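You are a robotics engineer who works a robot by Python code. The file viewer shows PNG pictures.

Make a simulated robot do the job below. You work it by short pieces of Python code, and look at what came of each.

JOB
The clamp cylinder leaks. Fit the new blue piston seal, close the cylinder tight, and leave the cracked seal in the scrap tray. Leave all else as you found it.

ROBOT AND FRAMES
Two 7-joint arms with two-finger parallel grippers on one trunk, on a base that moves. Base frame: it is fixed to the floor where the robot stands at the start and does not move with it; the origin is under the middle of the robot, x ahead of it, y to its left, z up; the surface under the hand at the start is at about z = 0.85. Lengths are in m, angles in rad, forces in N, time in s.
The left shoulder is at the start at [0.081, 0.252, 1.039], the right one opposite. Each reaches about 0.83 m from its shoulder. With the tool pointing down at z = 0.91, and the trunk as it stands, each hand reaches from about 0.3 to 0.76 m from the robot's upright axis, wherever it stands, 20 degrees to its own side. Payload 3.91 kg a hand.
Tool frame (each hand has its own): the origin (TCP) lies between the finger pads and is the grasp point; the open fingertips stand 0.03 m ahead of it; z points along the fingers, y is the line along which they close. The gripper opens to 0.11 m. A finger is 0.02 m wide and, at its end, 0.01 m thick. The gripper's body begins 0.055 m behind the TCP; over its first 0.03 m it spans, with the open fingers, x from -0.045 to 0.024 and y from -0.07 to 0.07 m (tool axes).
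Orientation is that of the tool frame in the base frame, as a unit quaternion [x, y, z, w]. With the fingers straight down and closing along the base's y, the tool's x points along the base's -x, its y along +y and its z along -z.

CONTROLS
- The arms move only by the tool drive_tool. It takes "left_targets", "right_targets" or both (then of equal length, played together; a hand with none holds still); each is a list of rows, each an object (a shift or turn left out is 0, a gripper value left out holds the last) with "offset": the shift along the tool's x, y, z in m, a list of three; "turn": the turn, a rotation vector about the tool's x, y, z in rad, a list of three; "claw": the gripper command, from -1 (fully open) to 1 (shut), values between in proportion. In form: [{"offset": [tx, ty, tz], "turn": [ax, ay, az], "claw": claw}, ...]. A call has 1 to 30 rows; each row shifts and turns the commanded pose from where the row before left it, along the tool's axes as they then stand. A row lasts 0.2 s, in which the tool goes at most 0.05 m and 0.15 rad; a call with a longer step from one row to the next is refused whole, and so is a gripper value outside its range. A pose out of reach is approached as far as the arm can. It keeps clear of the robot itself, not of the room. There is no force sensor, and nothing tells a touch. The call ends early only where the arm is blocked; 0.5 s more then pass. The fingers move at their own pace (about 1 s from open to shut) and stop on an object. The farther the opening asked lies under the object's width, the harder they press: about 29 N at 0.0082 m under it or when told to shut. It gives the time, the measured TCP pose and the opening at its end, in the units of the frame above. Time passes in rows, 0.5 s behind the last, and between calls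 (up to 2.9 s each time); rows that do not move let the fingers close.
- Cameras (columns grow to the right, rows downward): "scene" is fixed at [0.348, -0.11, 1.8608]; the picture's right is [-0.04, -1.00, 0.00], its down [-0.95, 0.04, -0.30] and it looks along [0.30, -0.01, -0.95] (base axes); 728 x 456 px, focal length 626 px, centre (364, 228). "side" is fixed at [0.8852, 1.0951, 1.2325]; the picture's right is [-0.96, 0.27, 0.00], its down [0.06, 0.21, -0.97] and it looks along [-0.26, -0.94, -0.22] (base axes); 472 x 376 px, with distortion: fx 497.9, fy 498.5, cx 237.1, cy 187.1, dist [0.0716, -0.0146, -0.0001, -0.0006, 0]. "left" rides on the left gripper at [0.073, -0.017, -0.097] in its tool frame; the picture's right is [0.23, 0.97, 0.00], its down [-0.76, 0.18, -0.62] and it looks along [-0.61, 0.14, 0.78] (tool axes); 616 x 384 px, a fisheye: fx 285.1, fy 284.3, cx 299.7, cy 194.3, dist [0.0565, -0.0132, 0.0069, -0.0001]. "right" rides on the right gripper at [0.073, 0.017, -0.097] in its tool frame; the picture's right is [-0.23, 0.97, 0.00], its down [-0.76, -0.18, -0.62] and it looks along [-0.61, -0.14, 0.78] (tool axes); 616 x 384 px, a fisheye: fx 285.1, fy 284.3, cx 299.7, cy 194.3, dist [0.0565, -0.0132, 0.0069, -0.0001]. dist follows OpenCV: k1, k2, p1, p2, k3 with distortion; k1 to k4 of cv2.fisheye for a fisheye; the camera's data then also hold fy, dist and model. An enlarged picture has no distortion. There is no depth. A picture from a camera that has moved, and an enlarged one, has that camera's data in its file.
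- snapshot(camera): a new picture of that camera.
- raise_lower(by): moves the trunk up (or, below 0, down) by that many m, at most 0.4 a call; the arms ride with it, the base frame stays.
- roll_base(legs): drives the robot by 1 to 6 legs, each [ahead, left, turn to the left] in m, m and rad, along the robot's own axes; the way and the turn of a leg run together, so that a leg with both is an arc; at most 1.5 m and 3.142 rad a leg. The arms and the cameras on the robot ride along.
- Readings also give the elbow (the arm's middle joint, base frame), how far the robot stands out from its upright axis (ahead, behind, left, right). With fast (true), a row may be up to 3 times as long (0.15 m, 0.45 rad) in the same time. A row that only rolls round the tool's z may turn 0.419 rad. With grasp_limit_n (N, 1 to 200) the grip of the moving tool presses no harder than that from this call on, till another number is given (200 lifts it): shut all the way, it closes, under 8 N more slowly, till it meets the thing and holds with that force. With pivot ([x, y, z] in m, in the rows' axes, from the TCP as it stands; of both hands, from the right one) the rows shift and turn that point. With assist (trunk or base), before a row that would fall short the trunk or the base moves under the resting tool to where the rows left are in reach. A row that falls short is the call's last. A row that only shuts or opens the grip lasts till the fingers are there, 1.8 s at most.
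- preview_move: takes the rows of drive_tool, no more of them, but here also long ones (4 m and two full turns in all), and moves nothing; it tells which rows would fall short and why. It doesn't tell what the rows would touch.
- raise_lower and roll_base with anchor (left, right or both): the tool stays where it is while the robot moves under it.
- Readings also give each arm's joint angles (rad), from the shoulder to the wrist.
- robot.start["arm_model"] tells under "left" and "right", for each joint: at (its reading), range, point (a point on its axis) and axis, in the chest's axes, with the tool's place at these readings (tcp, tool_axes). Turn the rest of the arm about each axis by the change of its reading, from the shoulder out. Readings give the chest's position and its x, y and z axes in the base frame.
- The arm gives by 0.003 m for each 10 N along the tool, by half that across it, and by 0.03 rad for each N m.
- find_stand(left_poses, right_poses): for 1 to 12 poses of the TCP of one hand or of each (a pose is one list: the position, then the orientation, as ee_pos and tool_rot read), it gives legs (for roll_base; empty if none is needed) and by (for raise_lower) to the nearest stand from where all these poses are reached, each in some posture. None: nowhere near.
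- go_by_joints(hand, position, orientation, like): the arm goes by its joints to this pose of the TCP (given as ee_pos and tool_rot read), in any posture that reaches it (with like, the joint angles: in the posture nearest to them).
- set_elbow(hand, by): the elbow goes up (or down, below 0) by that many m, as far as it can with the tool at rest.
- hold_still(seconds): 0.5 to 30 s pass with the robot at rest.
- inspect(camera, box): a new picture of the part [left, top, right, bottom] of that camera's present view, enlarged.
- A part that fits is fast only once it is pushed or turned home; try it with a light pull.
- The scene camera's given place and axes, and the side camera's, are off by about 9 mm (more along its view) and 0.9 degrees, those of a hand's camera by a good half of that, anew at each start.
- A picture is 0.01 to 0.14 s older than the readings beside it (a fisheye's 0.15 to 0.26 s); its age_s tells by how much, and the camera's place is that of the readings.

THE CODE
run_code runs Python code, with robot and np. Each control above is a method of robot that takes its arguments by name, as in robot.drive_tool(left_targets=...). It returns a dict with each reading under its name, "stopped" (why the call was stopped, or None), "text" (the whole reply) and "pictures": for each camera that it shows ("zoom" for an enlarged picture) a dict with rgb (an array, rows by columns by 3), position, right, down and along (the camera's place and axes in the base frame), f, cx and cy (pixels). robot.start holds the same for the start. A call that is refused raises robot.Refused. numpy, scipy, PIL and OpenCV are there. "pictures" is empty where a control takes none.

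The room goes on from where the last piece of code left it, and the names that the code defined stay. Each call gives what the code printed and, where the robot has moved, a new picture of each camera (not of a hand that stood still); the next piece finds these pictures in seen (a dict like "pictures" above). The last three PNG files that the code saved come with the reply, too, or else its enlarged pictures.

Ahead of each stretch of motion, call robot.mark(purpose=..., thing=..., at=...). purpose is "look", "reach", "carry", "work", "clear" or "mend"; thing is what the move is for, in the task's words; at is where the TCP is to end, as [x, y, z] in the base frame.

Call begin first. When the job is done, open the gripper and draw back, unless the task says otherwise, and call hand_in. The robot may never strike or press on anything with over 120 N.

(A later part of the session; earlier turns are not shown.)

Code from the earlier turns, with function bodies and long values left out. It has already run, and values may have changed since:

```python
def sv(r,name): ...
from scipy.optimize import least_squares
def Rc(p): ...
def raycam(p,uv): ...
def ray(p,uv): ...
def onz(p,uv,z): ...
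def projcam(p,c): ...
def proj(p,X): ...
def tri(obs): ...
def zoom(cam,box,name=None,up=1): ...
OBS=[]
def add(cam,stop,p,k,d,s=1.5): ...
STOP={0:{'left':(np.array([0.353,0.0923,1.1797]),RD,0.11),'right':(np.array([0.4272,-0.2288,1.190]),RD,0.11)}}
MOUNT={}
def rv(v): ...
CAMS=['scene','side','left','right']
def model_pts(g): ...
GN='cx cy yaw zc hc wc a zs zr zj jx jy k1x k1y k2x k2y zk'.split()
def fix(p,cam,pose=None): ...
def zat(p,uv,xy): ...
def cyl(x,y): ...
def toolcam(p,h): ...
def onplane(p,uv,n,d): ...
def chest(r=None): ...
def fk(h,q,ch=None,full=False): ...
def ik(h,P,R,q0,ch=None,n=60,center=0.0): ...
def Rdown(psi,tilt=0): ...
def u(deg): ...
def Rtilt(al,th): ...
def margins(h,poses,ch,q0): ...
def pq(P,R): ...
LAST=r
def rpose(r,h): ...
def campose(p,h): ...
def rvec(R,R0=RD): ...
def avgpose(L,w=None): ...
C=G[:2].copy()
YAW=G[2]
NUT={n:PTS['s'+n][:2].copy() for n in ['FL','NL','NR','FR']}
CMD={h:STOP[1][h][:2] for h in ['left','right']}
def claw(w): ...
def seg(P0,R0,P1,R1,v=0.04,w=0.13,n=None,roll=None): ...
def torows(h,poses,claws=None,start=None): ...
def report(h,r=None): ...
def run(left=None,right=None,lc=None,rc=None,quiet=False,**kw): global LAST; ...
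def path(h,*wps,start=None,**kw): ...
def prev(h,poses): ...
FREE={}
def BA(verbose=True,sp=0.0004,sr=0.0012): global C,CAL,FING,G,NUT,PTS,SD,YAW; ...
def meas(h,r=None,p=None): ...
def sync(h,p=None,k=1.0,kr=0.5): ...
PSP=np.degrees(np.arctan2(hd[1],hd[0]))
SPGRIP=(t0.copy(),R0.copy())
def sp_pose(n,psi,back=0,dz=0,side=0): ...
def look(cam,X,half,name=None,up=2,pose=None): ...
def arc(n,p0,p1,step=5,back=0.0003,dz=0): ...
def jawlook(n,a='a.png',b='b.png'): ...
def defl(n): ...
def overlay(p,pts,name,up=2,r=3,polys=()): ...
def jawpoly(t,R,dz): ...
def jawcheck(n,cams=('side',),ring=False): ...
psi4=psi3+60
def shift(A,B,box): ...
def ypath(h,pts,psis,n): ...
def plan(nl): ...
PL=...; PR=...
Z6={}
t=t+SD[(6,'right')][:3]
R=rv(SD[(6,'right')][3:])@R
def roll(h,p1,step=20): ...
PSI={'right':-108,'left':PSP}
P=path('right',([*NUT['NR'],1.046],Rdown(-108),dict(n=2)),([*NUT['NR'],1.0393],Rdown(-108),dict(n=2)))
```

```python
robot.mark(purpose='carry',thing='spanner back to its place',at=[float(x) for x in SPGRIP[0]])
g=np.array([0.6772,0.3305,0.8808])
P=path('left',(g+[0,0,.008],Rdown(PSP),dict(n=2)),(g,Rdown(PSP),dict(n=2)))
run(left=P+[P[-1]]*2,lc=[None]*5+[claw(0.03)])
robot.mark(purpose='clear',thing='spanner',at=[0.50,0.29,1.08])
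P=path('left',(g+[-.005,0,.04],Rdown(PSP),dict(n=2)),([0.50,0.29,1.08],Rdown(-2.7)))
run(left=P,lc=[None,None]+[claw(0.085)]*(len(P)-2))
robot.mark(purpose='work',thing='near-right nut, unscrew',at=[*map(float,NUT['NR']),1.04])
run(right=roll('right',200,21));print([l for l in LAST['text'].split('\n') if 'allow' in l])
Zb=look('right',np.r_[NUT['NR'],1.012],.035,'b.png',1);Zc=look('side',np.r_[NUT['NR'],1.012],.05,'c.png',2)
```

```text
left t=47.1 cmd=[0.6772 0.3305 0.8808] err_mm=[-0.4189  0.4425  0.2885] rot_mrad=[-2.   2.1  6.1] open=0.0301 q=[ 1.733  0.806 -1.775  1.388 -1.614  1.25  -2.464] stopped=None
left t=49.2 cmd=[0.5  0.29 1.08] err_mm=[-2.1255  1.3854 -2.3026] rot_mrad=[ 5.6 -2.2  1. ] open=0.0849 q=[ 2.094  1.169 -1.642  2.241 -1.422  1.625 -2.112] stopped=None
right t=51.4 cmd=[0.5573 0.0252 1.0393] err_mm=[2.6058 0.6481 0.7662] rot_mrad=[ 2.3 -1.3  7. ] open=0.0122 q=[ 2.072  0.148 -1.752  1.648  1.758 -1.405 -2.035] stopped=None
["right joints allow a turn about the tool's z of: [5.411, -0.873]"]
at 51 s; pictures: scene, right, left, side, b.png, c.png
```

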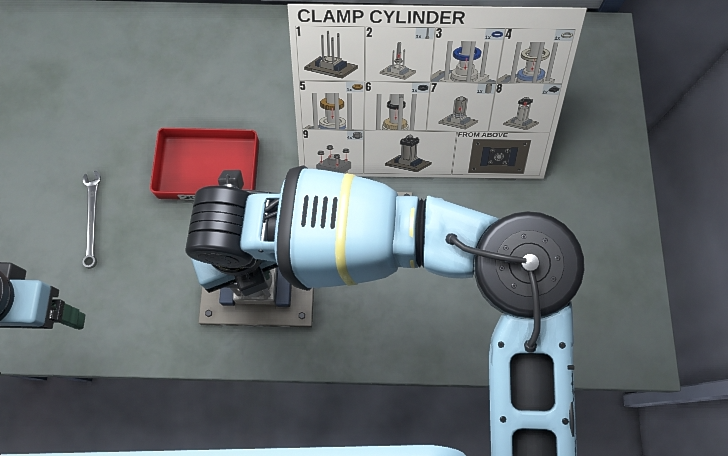

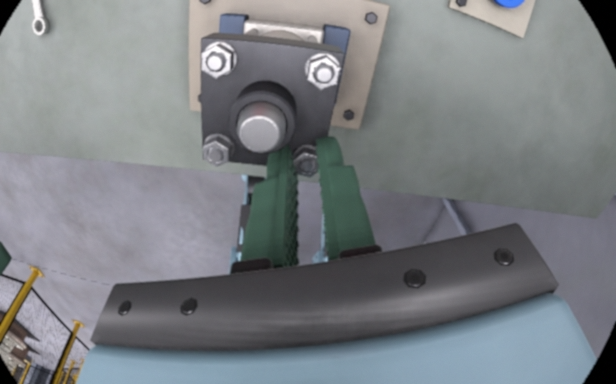

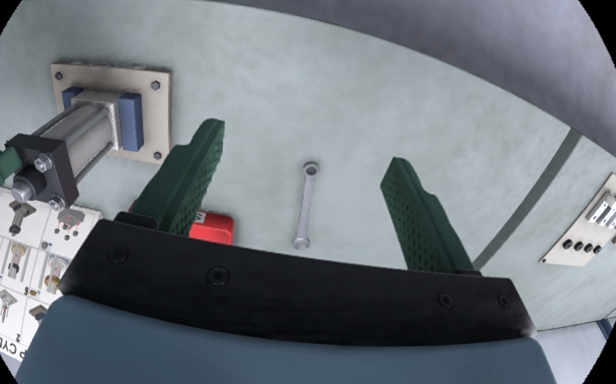

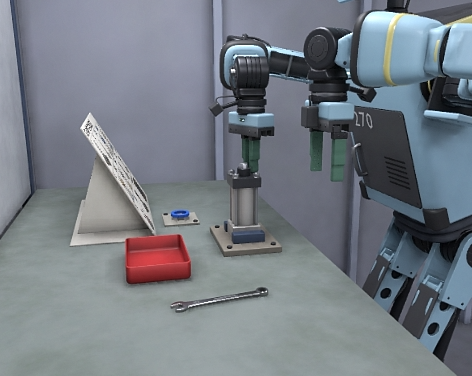

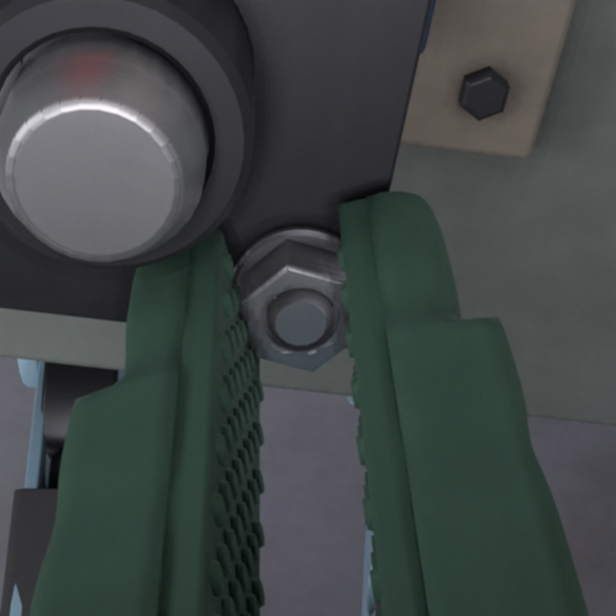

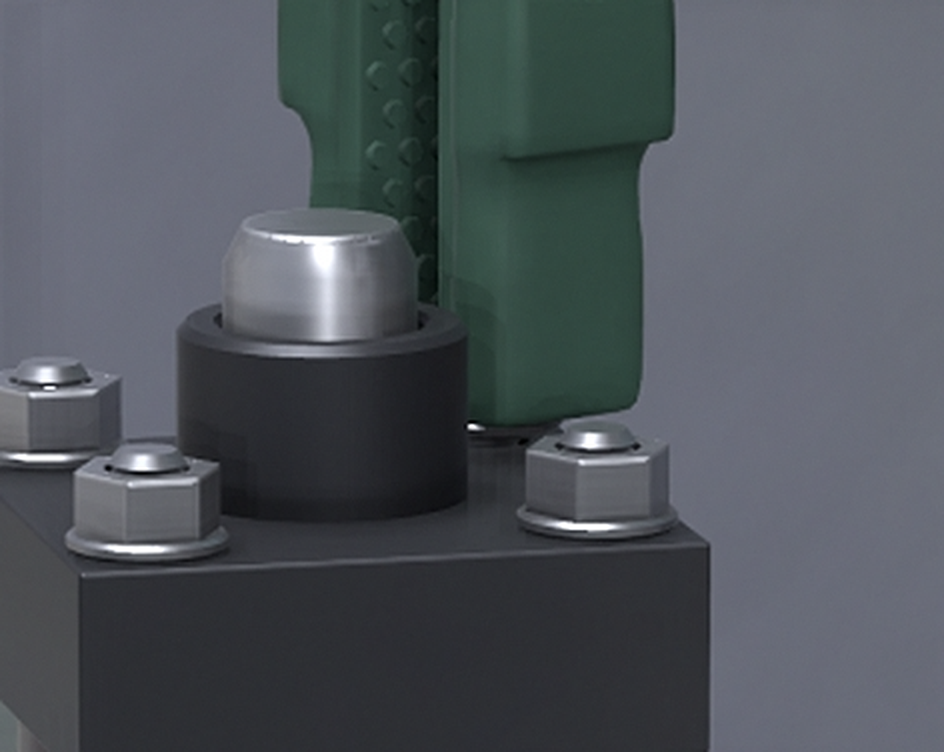

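```python
from scipy.ndimage import map_coordinates,gaussian_filter
def circ(c,r,n=48,R=np.eye(3),a0=0,a1=360):
    a=np.radians(np.linspace(a0,a1,n));return np.array(c)+np.c_[r*np.cos(a),r*np.sin(a),0*a]@R.T
def line(a,b,n=24,m=0.04):
    return np.array(a)+np.linspace(m,1-m,n)[:,None]*(np.array(b)-np.array(a))
def pin(p,X):
    c=(X-p['position'])@np.array([p['right'],p['down'],p['along']]).T;return p['f']*c[:,:2]/c[:,2:]+[p['cx'],p['cy']]
def efit(fn,x0,sig,imgs,ranges=(14,8,5,3),names=None,verbose=True,thr=1.5,up=2,fs=0.7):
    """fn(x) -> list of (camera dict, list of 3D curves), one per image"""
    x=np.array(x0,float);x0=x.copy();sig=np.array(sig,float)
    sm=[gaussian_filter(np.sqrt(im['rgb'].astype(float))*16,(1,1,0)) for im in imgs]
    for rg in ranges:
        M=[]
        for (p,cs),I in zip(fn(x),sm):
            U=[pin(p,c) for c in cs];T=np.vstack([np.gradient(a,axis=0) for a in U]);U=np.vstack(U)
            N=np.c_[-T[:,1],T[:,0]];N/=np.linalg.norm(N,axis=1)[:,None]+1e-9
            s=np.arange(-rg-1,rg+1.01,.25);Q=U[:,None]+s[None,:,None]*N[:,None]
            V=np.stack([map_coordinates(I[...,k],[Q[...,1]-.5,Q[...,0]-.5],order=1,mode='nearest') for k in range(3)],-1)
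            Gd=np.linalg.norm(V[:,8:]-V[:,:-8],axis=2)/2/np.sqrt(3);s=s[4:-4]
            j=(np.minimum(Gd,12)**.7*(1+.01*Gd)*np.exp(-.5*(s/rg*1.2)**2)).argmax(1)
            for _ in range(6):
                i=np.arange(len(j));jp=np.minimum(j+1,len(s)-1);jm=np.maximum(j-1,0)
                j=np.where(Gd[i,jp]>Gd[i,j],jp,np.where(Gd[i,jm]>Gd[i,j],jm,j))
            H,W=I.shape[:2];ok=(Gd[i,j]>thr)&(j>0)&(j<len(s)-1)&(U[:,0]>3)&(U[:,0]<W-3)&(U[:,1]>3)&(U[:,1]<H-3)
            M.append((U+s[j][:,None]*N,N,ok))
        def res(x):
            r=[((np.vstack([pin(p,c) for c in cs])-E)*N).sum(1)[ok] for (p,cs),(E,N,ok) in zip(fn(x),M)]
            return np.concatenate(r)
        def tot(x):
            r=res(x);k=fs*max(1,rg/4);return np.r_[np.sign(r)*np.sqrt(np.log1p((r/k)**2))*.7,(x-x0)/sig]
        x=least_squares(tot,x,x_scale=sig,max_nfev=25).x
    r=res(x)
    if verbose: print('efit inliers',int((np.abs(r)<1).sum()),'of',len(r),'/',sum(len(m[2]) for m in M))
    if names:
        for (p,cs),im,nm in zip(fn(x),imgs,names):
            if nm: overlay(dict(p,rgb=im['rgb']),[],nm,up,polys=cs)
    return x
def cylp(x,y,z): return np.r_[cyl(x,y),z]
def capcurves(dz=0):
    P=[PTS['c'+k]+[0,0,dz] for k in ['FL','NL','NR','FR']]
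    return [line(P[i],P[(i+1)%4]) for i in range(4)]
def jigcurves():
    P=[cylp(x*.0645,y*.0895,.8633) for x,y in [(1,1),(-1,1),(-1,-1),(1,-1)]]
    return [line(P[i],P[(i+1)%4]) for i in range(4)]
def locate(h,z,curves,name=None,sp=0.002,sr=0.003,start=None,**kw):
    t,R=start or meas(h,p=z)
    fn=lambda x:[(fix(z,h,(t+x[:3],rv(x[3:])@R)),curves)]
    x=efit(fn,np.zeros(6),[sp]*3+[sr]*3,[z],names=[name],**kw)
    t2,R2=t+x[:3],rv(x[3:])@R
    print(h,'vision-cmd mm',(t2-CMD[h][0])*1000,'mrad',rvec(R2,CMD[h][1])*1000,' vision-reading mm',x[:3]*1000)
    return t2,R2
z=zoom('right',[180,0,400,220])
CAPC=capcurves()+[circ(np.r_[C,1.0229],.0149)]+[circ(np.r_[C,G[8]],.0077)]
locate('right',z,capcurves()+[circ(np.r_[C,G[8]],.0077)],'a.png')
sv=PSI['right'];P=roll('right',252);PSI['right']=252;c0=CMD['right'];CMD['right']=P[-1];P2=roll('right',-108,23);CMD['right']=c0;PSI['right']=sv
prev('right',P+P2)
```

```text
efit inliers 51 of 111 / 144
right vision-cmd mm [ 2.709  -0.6291  1.3833] mrad [ 1.4634 -1.7022  3.1372]  vision-reading mm [ 0.1179 -1.566   0.8007]
right preview: every row is in reach
at 51 s; pictures: scene, side, a.png
```

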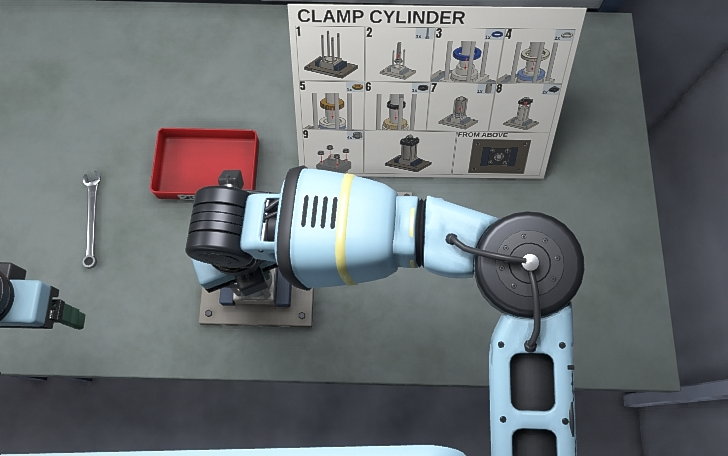

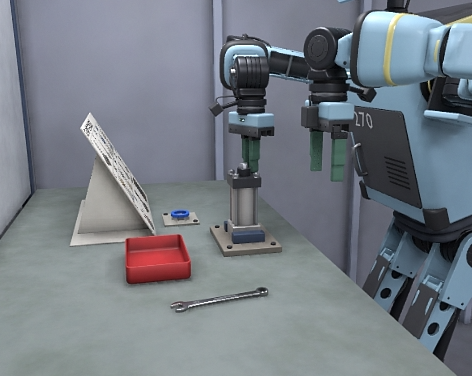

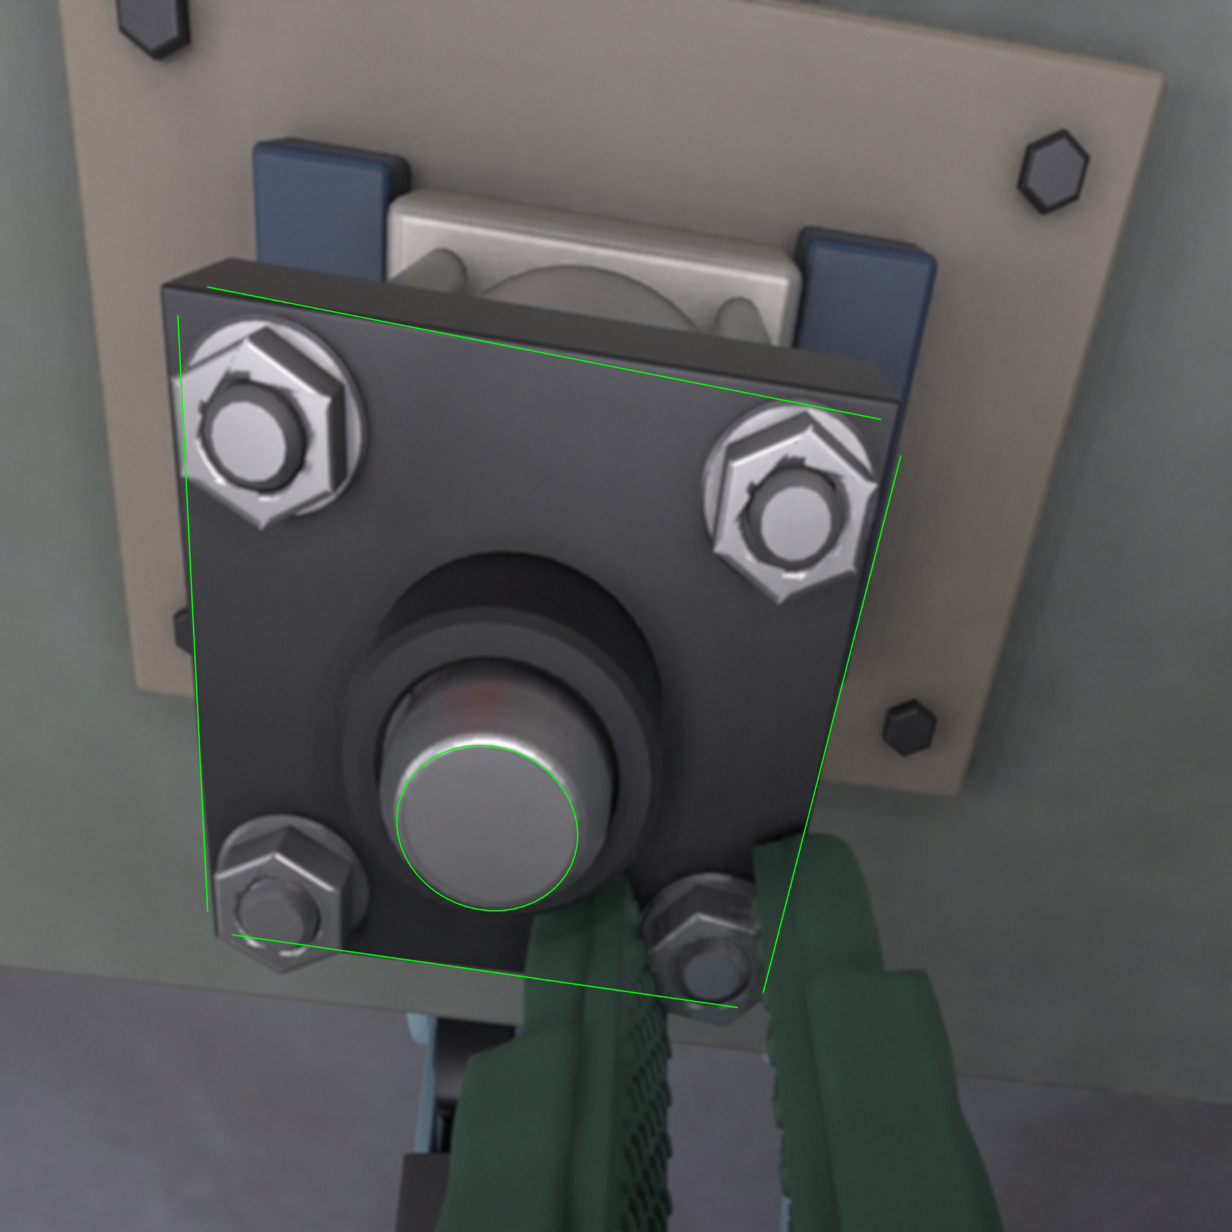

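```python
t6,R6,_=STOP[6]['right'];t6=t6+SD[(6,'right')][:3];R6=rv(SD[(6,'right')][3:])@R6
p6=fix(Z6['r'],'right',(t6,R6))
print([np.linalg.norm(onz(p6,np.array(uv)/2,G[7])-PTS['sFL']) for uv in [(698,280),(780,275),(739,229),(739,326)]])
RS=0.00275
def studc(ns=('FL','NL','NR','FR')): return [circ(PTS['s'+k],RS,20) for k in ns]
tt=locate('right',z,studc()+jigcurves(),'a.png',ranges=(10,6,4,2))
print(tt[1].T@(PTS['sNR']-tt[0]))
```

```text
[np.float64(0.0030631300339791696), np.float64(0.00314002787228757), np.float64(0.002972072674064257), np.float64(0.0032089797467852142)]
efit inliers 43 of 62 / 176
right vision-cmd mm [2.1994 0.7166 0.3826] mrad [0.9954 2.0691 1.2213]  vision-reading mm [-0.3917 -0.2203 -0.2   ]
[-0.0023 -0.      0.0235]
at 51 s; pictures: a.png
```

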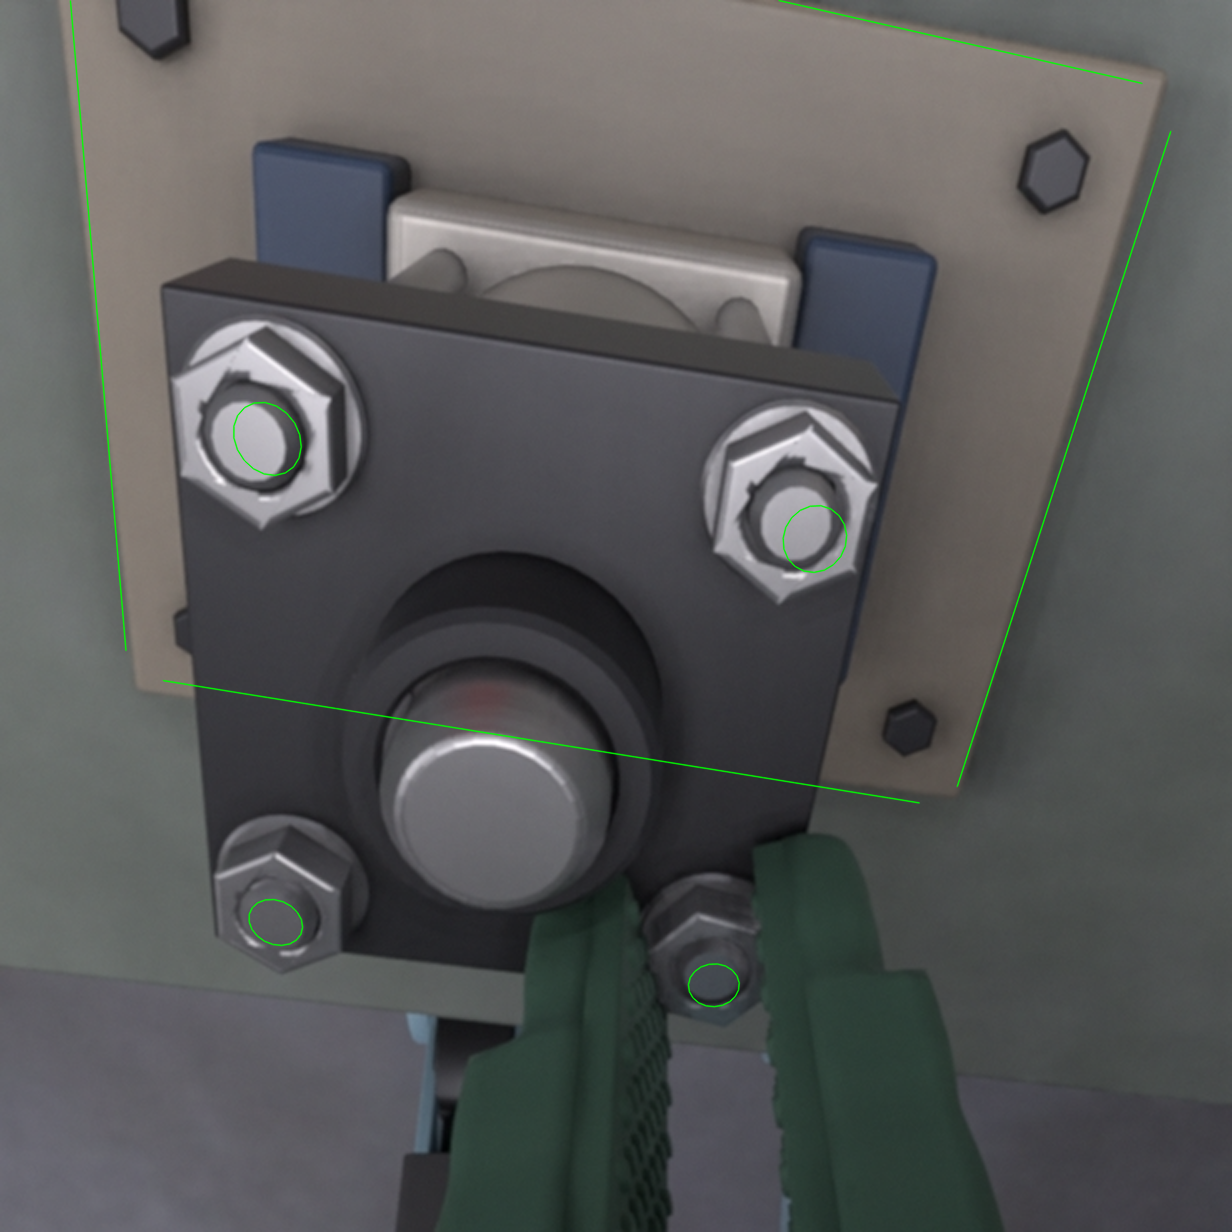

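```python
LAST=robot.hold_still(seconds=0.5);report('right');report('left')
z=zoom('right',[180,0,400,220]);Z7={'r':z}
RS=0.0031
tt=locate('right',z,studc()+jigcurves(),'a.png',ranges=(10,6,4,2))
print(tt[1].T@(PTS['sNR']-tt[0]))
Z7['l']=zoom('left',[0,50,180,230],'b.png',2)
```

```text
right t=51.9 cmd=[0.5573 0.0252 1.0393] err_mm=[2.6152 0.5778 0.7586] rot_mrad=[1.7 0.4 7.3] open=0.0122 q=[ 2.072  0.148 -1.752  1.648  1.758 -1.407 -2.037] stopped=None
left t=51.9 cmd=[0.5  0.29 1.08] err_mm=[-1.8489  1.0423 -1.9248] rot_mrad=[5.6 0.1 1.3] open=0.0849 q=[ 2.1    1.169 -1.639  2.239 -1.415  1.63  -2.112] stopped=None
efit inliers 114 of 128 / 176
right vision-cmd mm [1.5099 0.4309 1.4035] mrad [1.8179 1.278  7.5767]  vision-reading mm [-1.0887 -0.463   0.8369]
[-0.0016 -0.0001  0.0246]
at 52 s; pictures: scene, side, a.png, b.png
```

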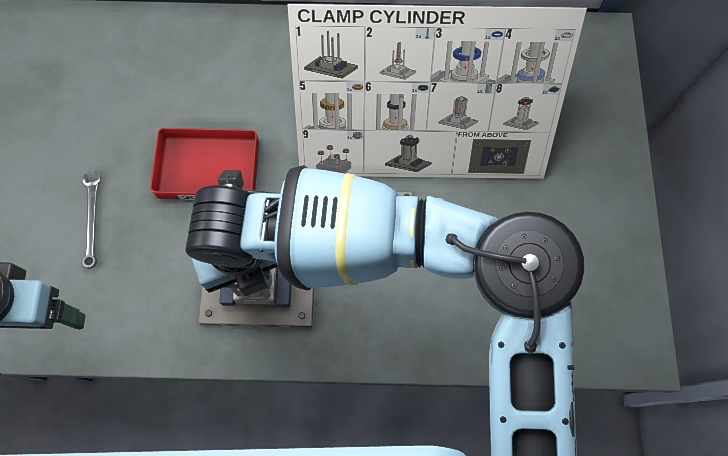

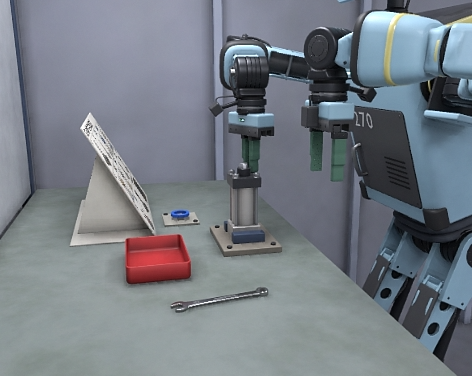

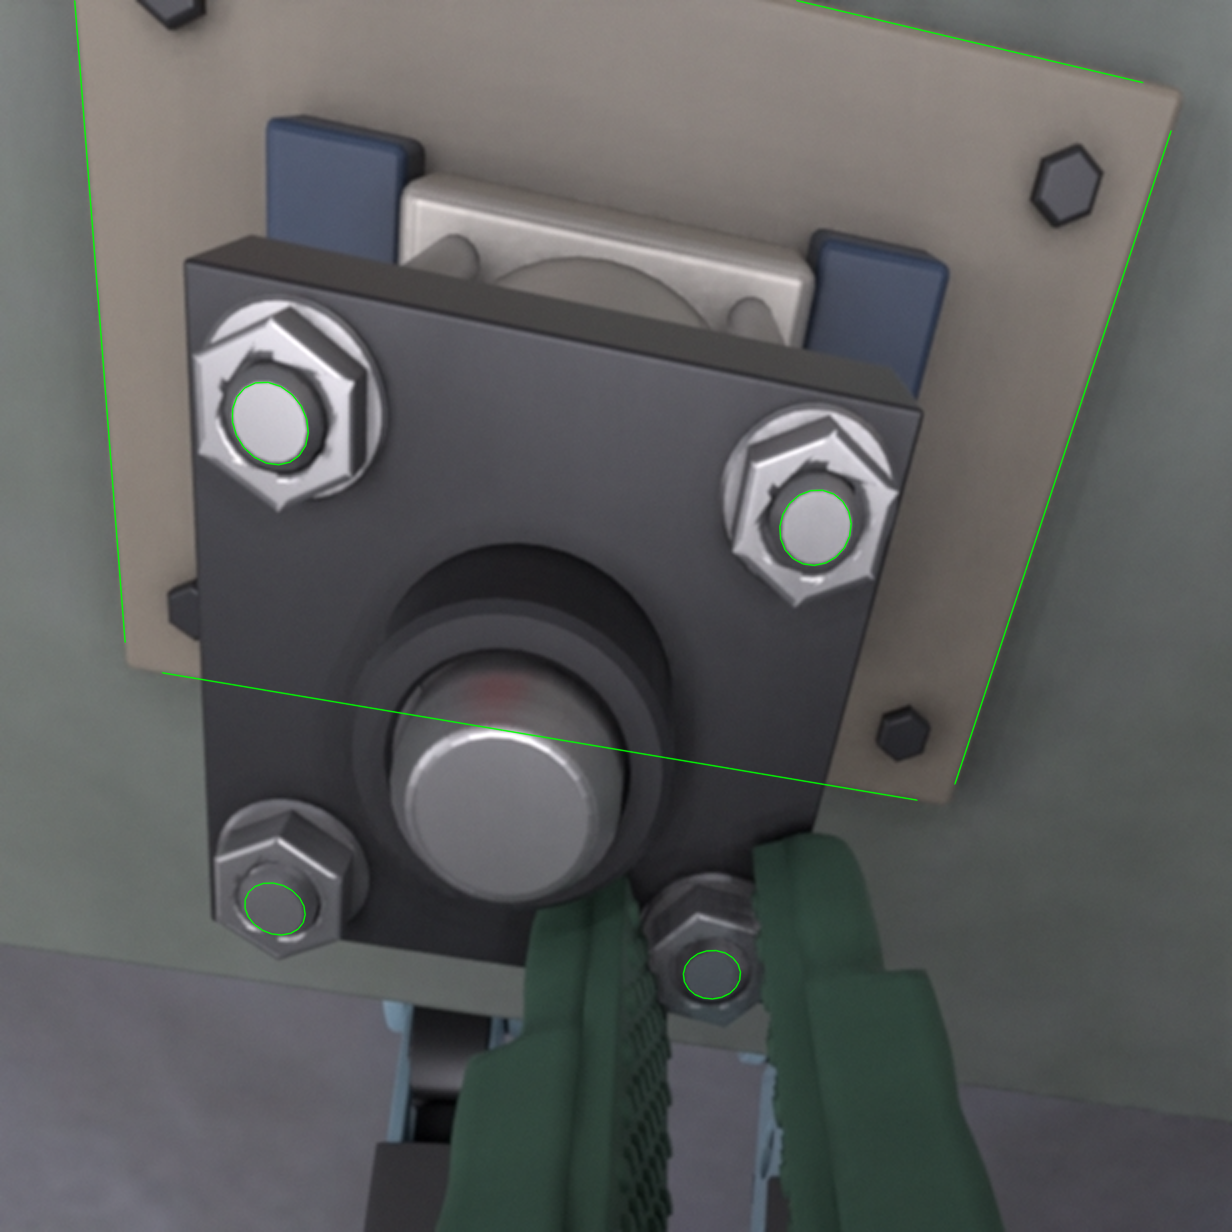

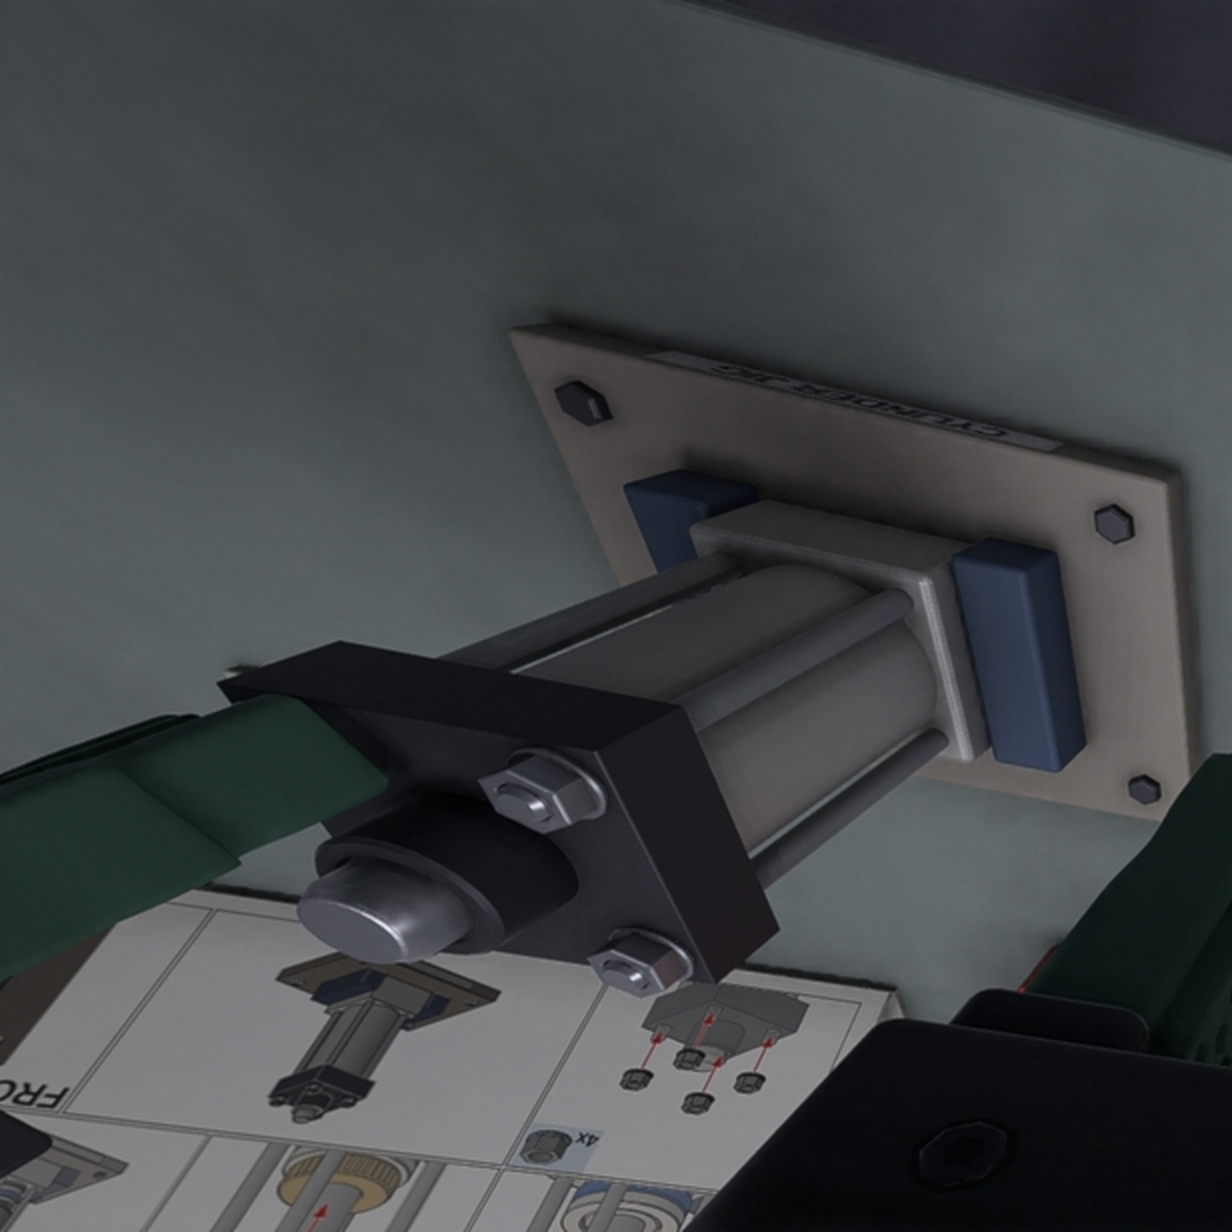

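```python
STOP[7]={'right':(*meas('right',p=Z7['r']),0.0122),'left':(*meas('left',p=Z7['l']),0.0849)}
add('right',7,Z7['r'],2,dict(cFL=(185,261),cFR=(921,411),cNL=(211,917),sFL=(270,423),sFR=(816,528),sNL=(275,909),sNR=(712,974),jFR=(1069,187),jNR=(904,739)),2.5)
add('left',7,Z7['l'],2,dict(cNL=(601,753),cNR=(217,684),bNR=(340,641),bNL=(682,706),bFL=(779,930),cFL=(713,984),sNL=(519,802),sFL=(621,976),rod=(350,928),jNR=(577,404),jNL=(1111,526),jFL=(1142,792)),2.5)
import inspect as _i
LOOSE={(2,'left'):4,(6,'right'):4}
def BA(verbose=True,sp=0.0007,sr=0.0015):
    global CAL,G,FING,PTS,SD,C,YAW,NUT
    keys=sorted({(o[1],o[0]) for o in OBS if o[0] in('left','right')}|{(o[1],'left' if o[3][1]=='l' else 'right') for o in OBS if o[3][0]=='f'})
    fn=sorted(FREE);n0=44+6*len(keys)
    def unpack(x):
        cal={c:x[6*i:6*i+6] for i,c in enumerate(CAMS)};g=x[24:41];f=x[41:44]
        sd={k:x[44+6*i:50+6*i] for i,k in enumerate(keys)};fp={k:x[n0+3*i:n0+3*i+3] for i,k in enumerate(fn)};return cal,g,f,sd,fp
    fx={c:(np.array(robot.start['pictures'][c]['position']),Rc(robot.start['pictures'][c])) for c in CAMS[:2]}
    def res(x,det=False):
        cal,g,f,sd,fp=unpack(x);P=model_pts(g);P.update(fp);r=[]
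        TL={k:(STOP[k[0]][k[1]][0]+sd[k][:3],rv(sd[k][3:])@STOP[k[0]][k[1]][1],STOP[k[0]][k[1]][2]) for k in keys}
        cr={c:rv(cal[c][3:]) for c in CAMS}
        for cam,st,p,n,uv,s in OBS:
            if cam in('left','right'):
                t,R,_=TL[(st,cam)];Rn=R@MOUNT[cam][1];pn=t+R@MOUNT[cam][0]
            else: pn,Rn=fx[cam]
            Rt=Rn@cr[cam];pt=pn+Rn@cal[cam][:3]
            if n[0]=='f':
                k=(st,'left' if n[1]=='l' else 'right');t,R,op=TL[k]
                if cam in('scene','side') and k in LOOSE: t,R,op=STOP[k[0]][k[1]];s=s*3
                X=t+R@[(1 if n[2]=='+' else -1)*f[0],(1 if n[3]=='+' else -1)*(op/2+f[1]),f[2]]
            else: X=P[n]
            c=(X-pt)@Rt
            r.append((p['f']*c[:2]/c[2]+[p['cx'],p['cy']]-uv)/s)
        if det: return r
        for c in CAMS:
            k=1 if c in('scene','side') else .6
            r+= [cal[c][:3]/(np.array([.006,.006,.01])*k),cal[c][3:]/(.011*k)]
        r.append((f-[.01,0,.03])/[.001,.0007,.0007])
        for k in keys: r+=[sd[k][:3]/sp/LOOSE.get(k,1),sd[k][3:]/sr/LOOSE.get(k,1)]
        return np.concatenate(r)
    x0=np.r_[np.concatenate([CAL[c] for c in CAMS]),G,FING,np.zeros(6*len(keys)),np.array([FREE[k] for k in fn]).ravel()]
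    s=least_squares(res,x0,x_scale=0.001,loss='soft_l1',f_scale=2,max_nfev=30)
    CAL,G,FING,SD,fp=unpack(s.x);FREE.update(fp);PTS=model_pts(G)
    C=G[:2].copy();YAW=G[2];NUT={n:PTS['s'+n][:2].copy() for n in ['FL','NL','NR','FR']}
    sig=np.sqrt(np.diag(np.linalg.inv(s.jac.T@s.jac)))
    if verbose:
        print('cost',s.cost,len(s.fun))
        for i,c in enumerate(CAMS): print(c,CAL[c])
        print(' '.join(f'{n}={v:.4f}±{e*1e3:.1f}' for n,v,e in zip(GN,G,sig[24:41])));print('fing',FING)
        for k in keys: print(k,SD[k]*1000)
        for o,e in zip(OBS,res(s.x,True)):
            if np.abs(e).max()>2: print(o[0],o[1],o[3],e)
BA()
tt=locate('right',Z7['r'],studc()+jigcurves(),ranges=(10,6,4,2))
CMD['right']=(CMD['right'][0]+[0.0012,0.0003,0.0006],CMD['right'][1])
P=path('right',([*NUT['NR'],1.0405],CMD['right'][1],dict(n=1)));c0=CMD['right'];CMD['right']=P[-1];P+=roll('right',250,18);CMD['right']=c0
P+=[(P[-1][0]+[0,0,.003],P[-1][1])]*3
run(right=P)
z=zoom('right',[180,0,400,220]);tt=locate('right',z,studc()+jigcurves(),'a.png',ranges=(10,6,4,2))
Zc=look('side',np.r_[NUT['NR'],1.012],.05,'c.png',2)
```

```text
cost 58.01718616699228 381
scene [ 0.004  -0.0007  0.0074  0.0075 -0.0007 -0.0156]
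side [ 0.0005 -0.0006 -0.0086 -0.0053 -0.0032  0.002 ]
left [-0.0035  0.0008  0.003   0.0079 -0.0072 -0.0013]
right [-0.0045 -0.0006  0.0008  0.01    0.0048  0.0013]
cx=0.5819±0.4 cy=0.0475±0.4 yaw=-0.0477±1.3 zc=1.0057±0.8 hc=0.0214±0.1 wc=0.0322±0.1 a=0.0233±0.1 zs=1.0159±0.8 zr=1.0338±0.8 zj=0.8681±0.9 jx=0.0490±0.1 jy=0.0740±0.1 k1x=0.6641±0.5 k1y=-0.1165±0.5 k2x=0.7303±0.6 k2y=-0.1998±0.6 zk=0.8600±0.9
fing [0.0097 0.0009 0.0299]
(0, 'left') [ 0.0209  0.1243 -0.8636 -0.3411 -0.6008  0.3865]
(0, 'right') [-0.6822  0.6102  0.3023  0.4585 -0.8616  0.4874]
(1, 'left') [ 0.7723  0.2169 -0.3509  0.7918  0.4138 -0.3556]
(1, 'right') [ 0.844  -0.5632 -0.3097  0.2303  1.1159 -1.0183]
(2, 'left') [ 0.0237  0.6148  1.7072  0.591  -0.4501  0.5466]
(6, 'right') [-0.4198  0.0159  0.6603  1.2278 -0.7694  0.3052]
(7, 'left') [-0.1357 -0.0311  0.5696 -0.3839  0.3367  0.3131]
(7, 'right') [-0.8597 -0.4197  0.5927  0.187   0.1522  0.1898]
left 7 cNL [-2.2794 -0.9258]
efit inliers 111 of 128 / 176
right vision-cmd mm [1.8682 0.6582 1.3489] mrad [1.9654 1.4898 7.5882]  vision-reading mm [-0.7304 -0.2357  0.7824]
right t=53.3 cmd=[0.5576 0.0254 1.0435] err_mm=[ 1.0919  1.0431 -2.917 ] rot_mrad=[ 9.2 -3.   5.2] open=0.0122 q=[ 2.03   0.159 -1.707  1.658  1.716 -1.44  -2.892] stopped=None
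efit inliers 93 of 110 / 176
right vision-cmd mm [ 0.4845  1.1389 -3.0019] mrad [11.4304 -3.2849  7.3919]  vision-reading mm [-0.4453 -0.017  -0.7262]
at 53 s; pictures: scene, right, side, a.png, c.png
```

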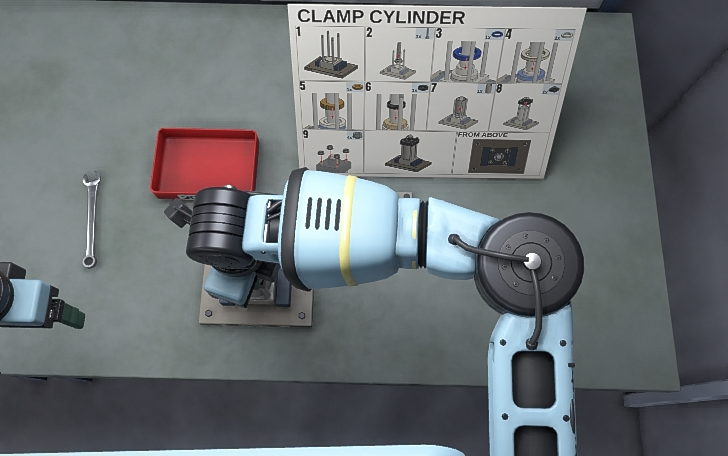

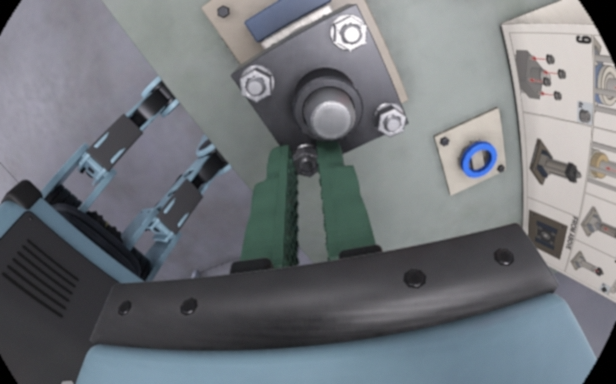

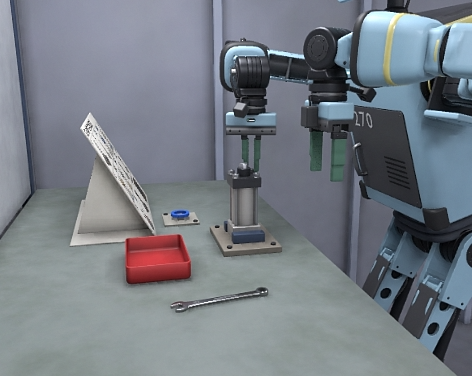

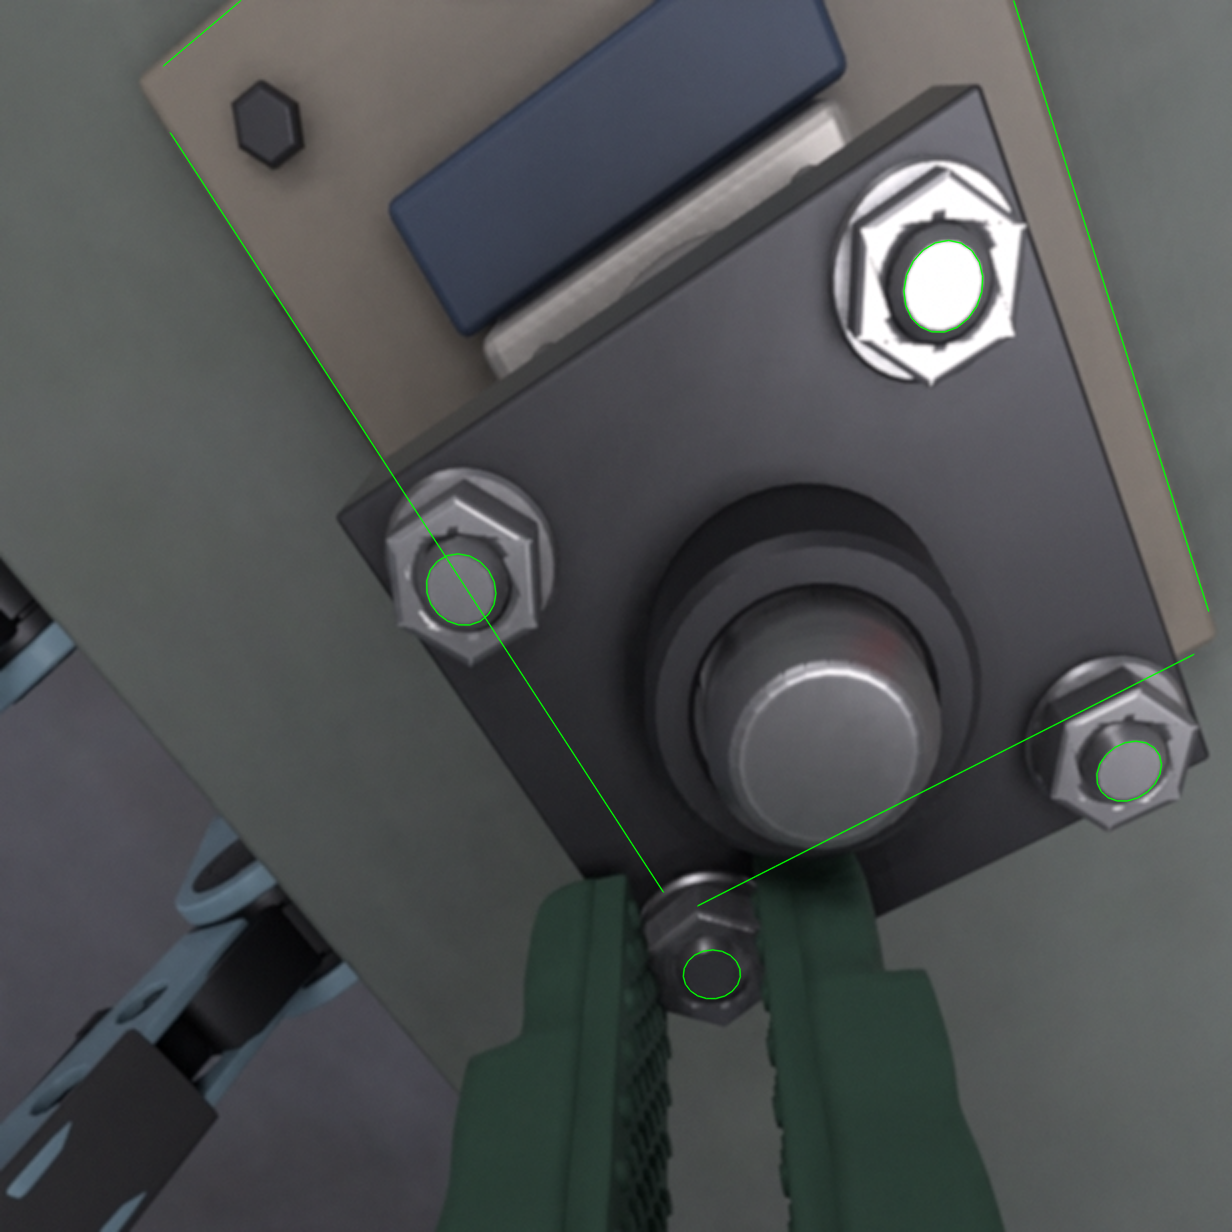

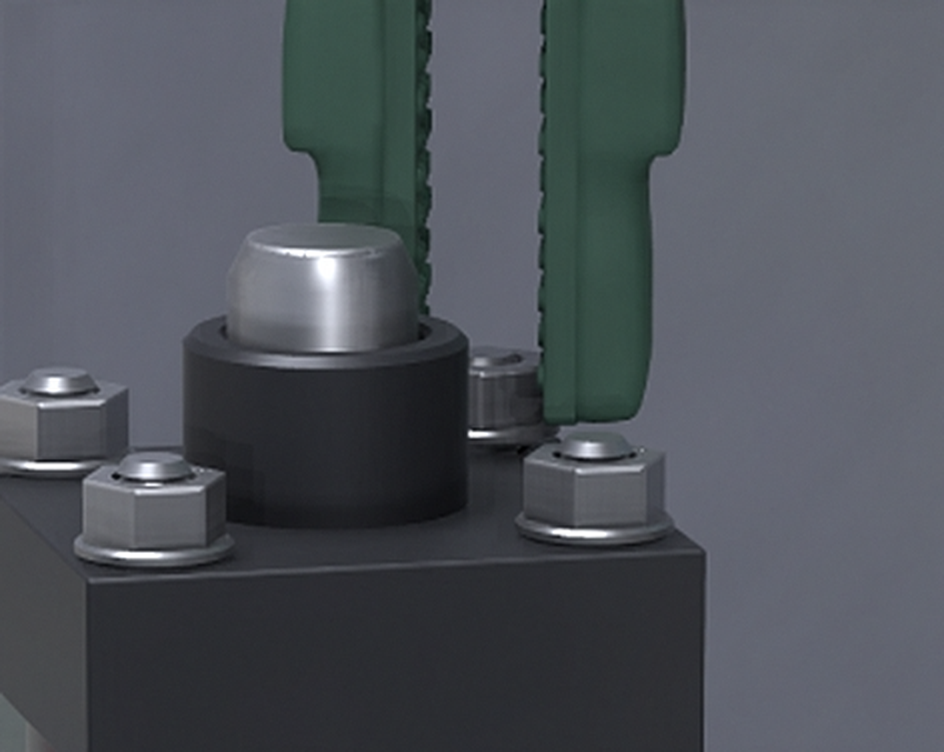

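```python
def at(h,P,n=1,psi=None):
    """append-style helper on a scratch pose"""
    return seg(*SCR[h],np.array(P,float),SCR[h][1] if psi is None else Rdown(psi),n=n)
class Plan:
    def __init__(s,h): s.h=h;s.P=[];s.c=[];s.cur=CMD[h];s.psi=PSI.get(h)
    def add(s,ps,c=None):
        s.P+=ps;s.c+=[c]+[None]*(len(ps)-1);s.cur=ps[-1];return s
    def to(s,P,R=None,c=None,**k): return s.add(seg(*s.cur,np.array(P,float),s.cur[1] if R is None else R,**k),c)
    def yaw_to(s,P,psi,c=None,v=0.04,n=None):
        d=np.radians(psi-s.psi);ps=seg(*s.cur,np.array(P,float),None,v=v,w=0.145,n=n,roll=[0,0,d]);s.psi=psi;return s.add(ps,c)
    def up(s,dz,c=None,**k): return s.to(s.cur[0]+[0,0,dz],c=c,**k)
    def z(s,z,c=None,**k): return s.to([*s.cur[0][:2],z],c=c,**k)
    def grip(s,c): return s.add([s.cur],c)
    def wait(s,n=1): return s.add([s.cur]*n)
    def roll(s,psi,step=22,c=None):
        d=psi-s.psi;k=max(1,int(np.ceil(abs(d)/step-1e-6)));P,R=s.cur;s.psi=psi
        return s.add([(P,rv([0,0,np.radians(d)*i/k])@R) for i in range(1,k+1)],c)
    def go(s,**k):
        r=run(**{s.h:s.P,s.h[0]+'c':s.c},**k);PSI[s.h]=s.psi;return r
def both(a,b,**k):
    r=run(**{a.h:a.P,a.h[0]+'c':a.c,b.h:b.P,b.h[0]+'c':b.c},**k);PSI[a.h]=a.psi;PSI[b.h]=b.psi;return r
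ZG=1.0392
def regrip(n,psi,zg):
    p=Plan('right');p.grip(claw(0.022)).z(1.067,n=1).roll(psi,23.5).to([*NUT[n],zg+.008],n=1).to([*NUT[n],zg],n=2).grip(1);return p
def view(n,a='a.png',c='c.png'):
    z=zoom('right',[180,0,400,220]);tt=locate('right',z,studc()+jigcurves(),a,ranges=(12,6,4,2),up=1)
    if c: look('side',np.r_[NUT[n],1.012],.05,c,2)
    return tt
p=Plan('right');p.up(-.002,c=claw(0.022),n=1).z(1.067,n=1).roll(-110,23.5).to([*NUT['NR'],ZG+.0095],n=1).to([*NUT['NR'],ZG+.0015],n=2).grip(1);p.go()
p=Plan('right');p.roll(250,22).up(0.0045,n=1).wait(1);p.go();view('NR')
```

```text
right t=58.3 cmd=[0.5576 0.0254 1.0407] err_mm=[ 0.3747 -1.7399 -0.5729] rot_mrad=[ 1.1 -1.7  3.5] open=0.0122 q=[ 2.609 -0.141 -2.382  1.662  2.506 -0.846  3.009] stopped=None
right t=62.4 cmd=[0.5576 0.0254 1.0452] err_mm=[ 1.8054  2.4864 -4.8108] rot_mrad=[7.  0.3 5.6] open=0.0122 q=[ 2.04   0.157 -1.709  1.656  1.726 -1.44  -2.896] stopped=None
efit inliers 101 of 118 / 176
right vision-cmd mm [ 0.4938  1.4083 -3.8001] mrad [10.0005 -4.5775  6.0089]  vision-reading mm [-0.9563 -0.5435  1.0485]
at 62 s; pictures: scene, side, a.png, c.png
```

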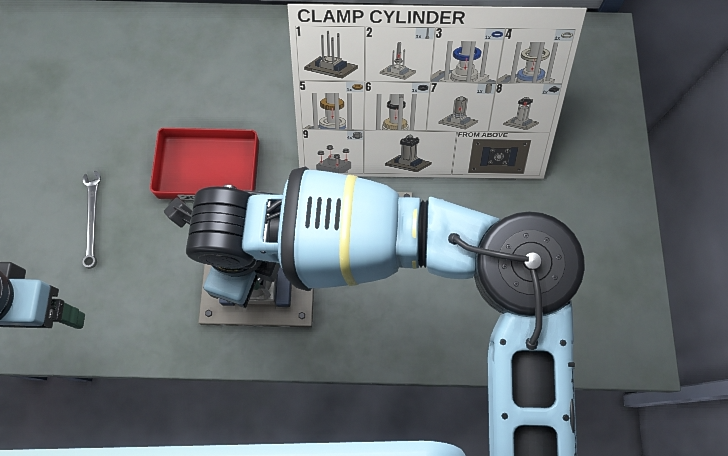

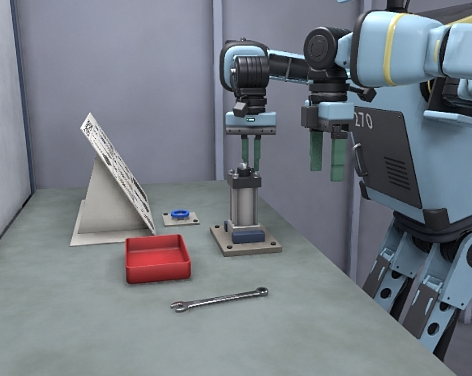

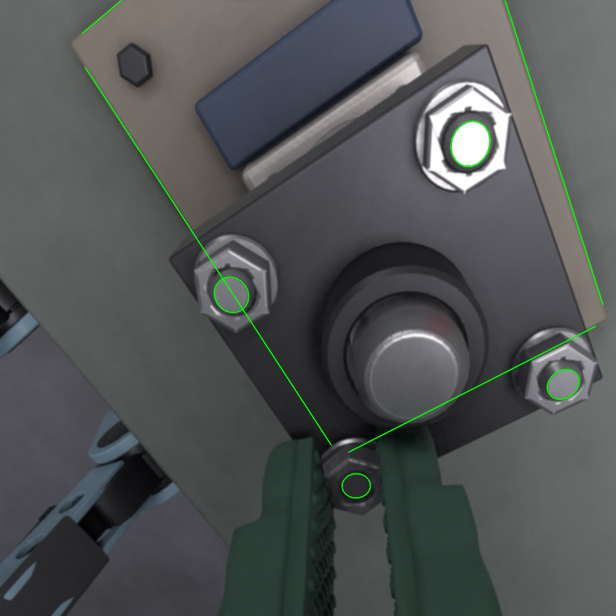

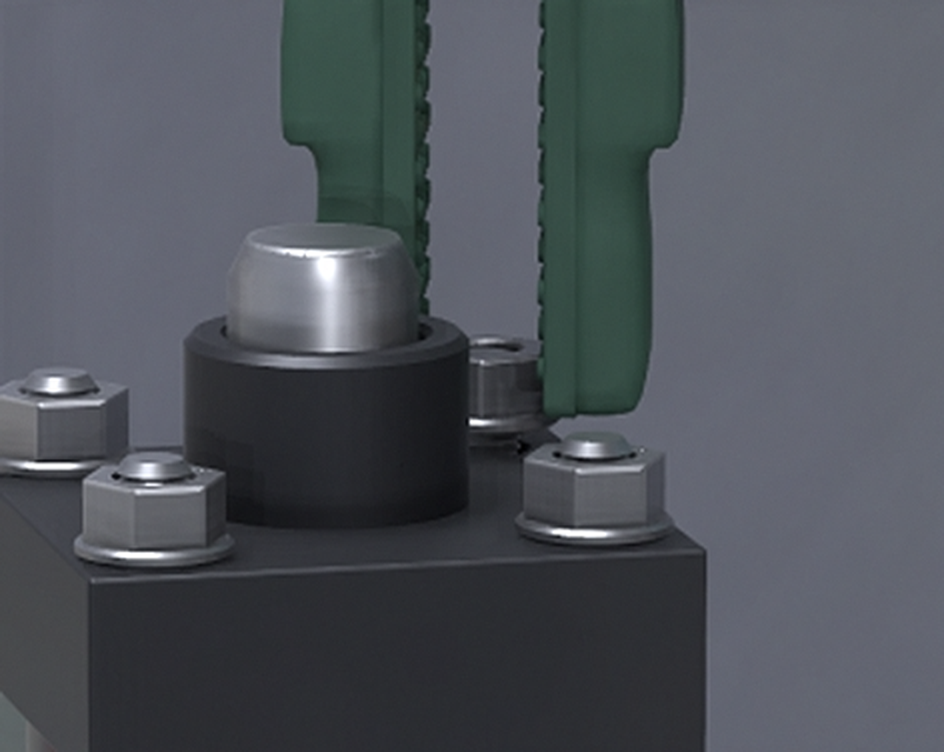

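```python
def cycle(n,rise,p0,p1,pull=True,xy=None):
    xy=NUT[n] if xy is None else xy
    p=Plan('right');p.up(-.002 if PULLED else 0,c=claw(0.022),n=1).z(1.067,n=1).roll(p0,23.5).to([*xy,ZG+rise+.008],n=1).to([*xy,ZG+rise],n=2).grip(1);p.go(quiet=True)
    e0=(meas('right')[0]-CMD['right'][0]);o0=LAST['right_opening']
    p=Plan('right');p.roll(p1,23)
    if pull: p.up(0.0047,n=1)
    p.go(quiet=True);e1=meas('right')[0]-CMD['right'][0]
    print(n,'rise',rise,'grip err',e0*1000,o0,'end err',e1*1000,LAST['right_opening'],LAST['time_s']);return e1[2]
PULLED=True;turns=2.2
for k in range(2):
    e=cycle('NR',turns*.00125+.0005,-110,250);turns+=1
    if e>-0.002: break
print(turns);view('NR')
```

```text
NR rise 0.0032500000000000003 grip err [ 0.4712  0.7274 -0.7201] 0.0122 end err [ 1.7135  2.2502 -2.922 ] 0.0122 71.1
NR rise 0.0045000000000000005 grip err [-0.4088 -1.0374 -0.9784] 0.0122 end err [ 1.1594  1.5389 -2.2385] 0.0122 79.9
4.2
efit inliers 84 of 117 / 176
right vision-cmd mm [ 0.6098  1.4806 -1.6237] mrad [8.0587 1.5946 6.0805]  vision-reading mm [-0.6163 -0.1015  0.9415]
at 80 s; pictures: scene, right, side, a.png, c.png
```

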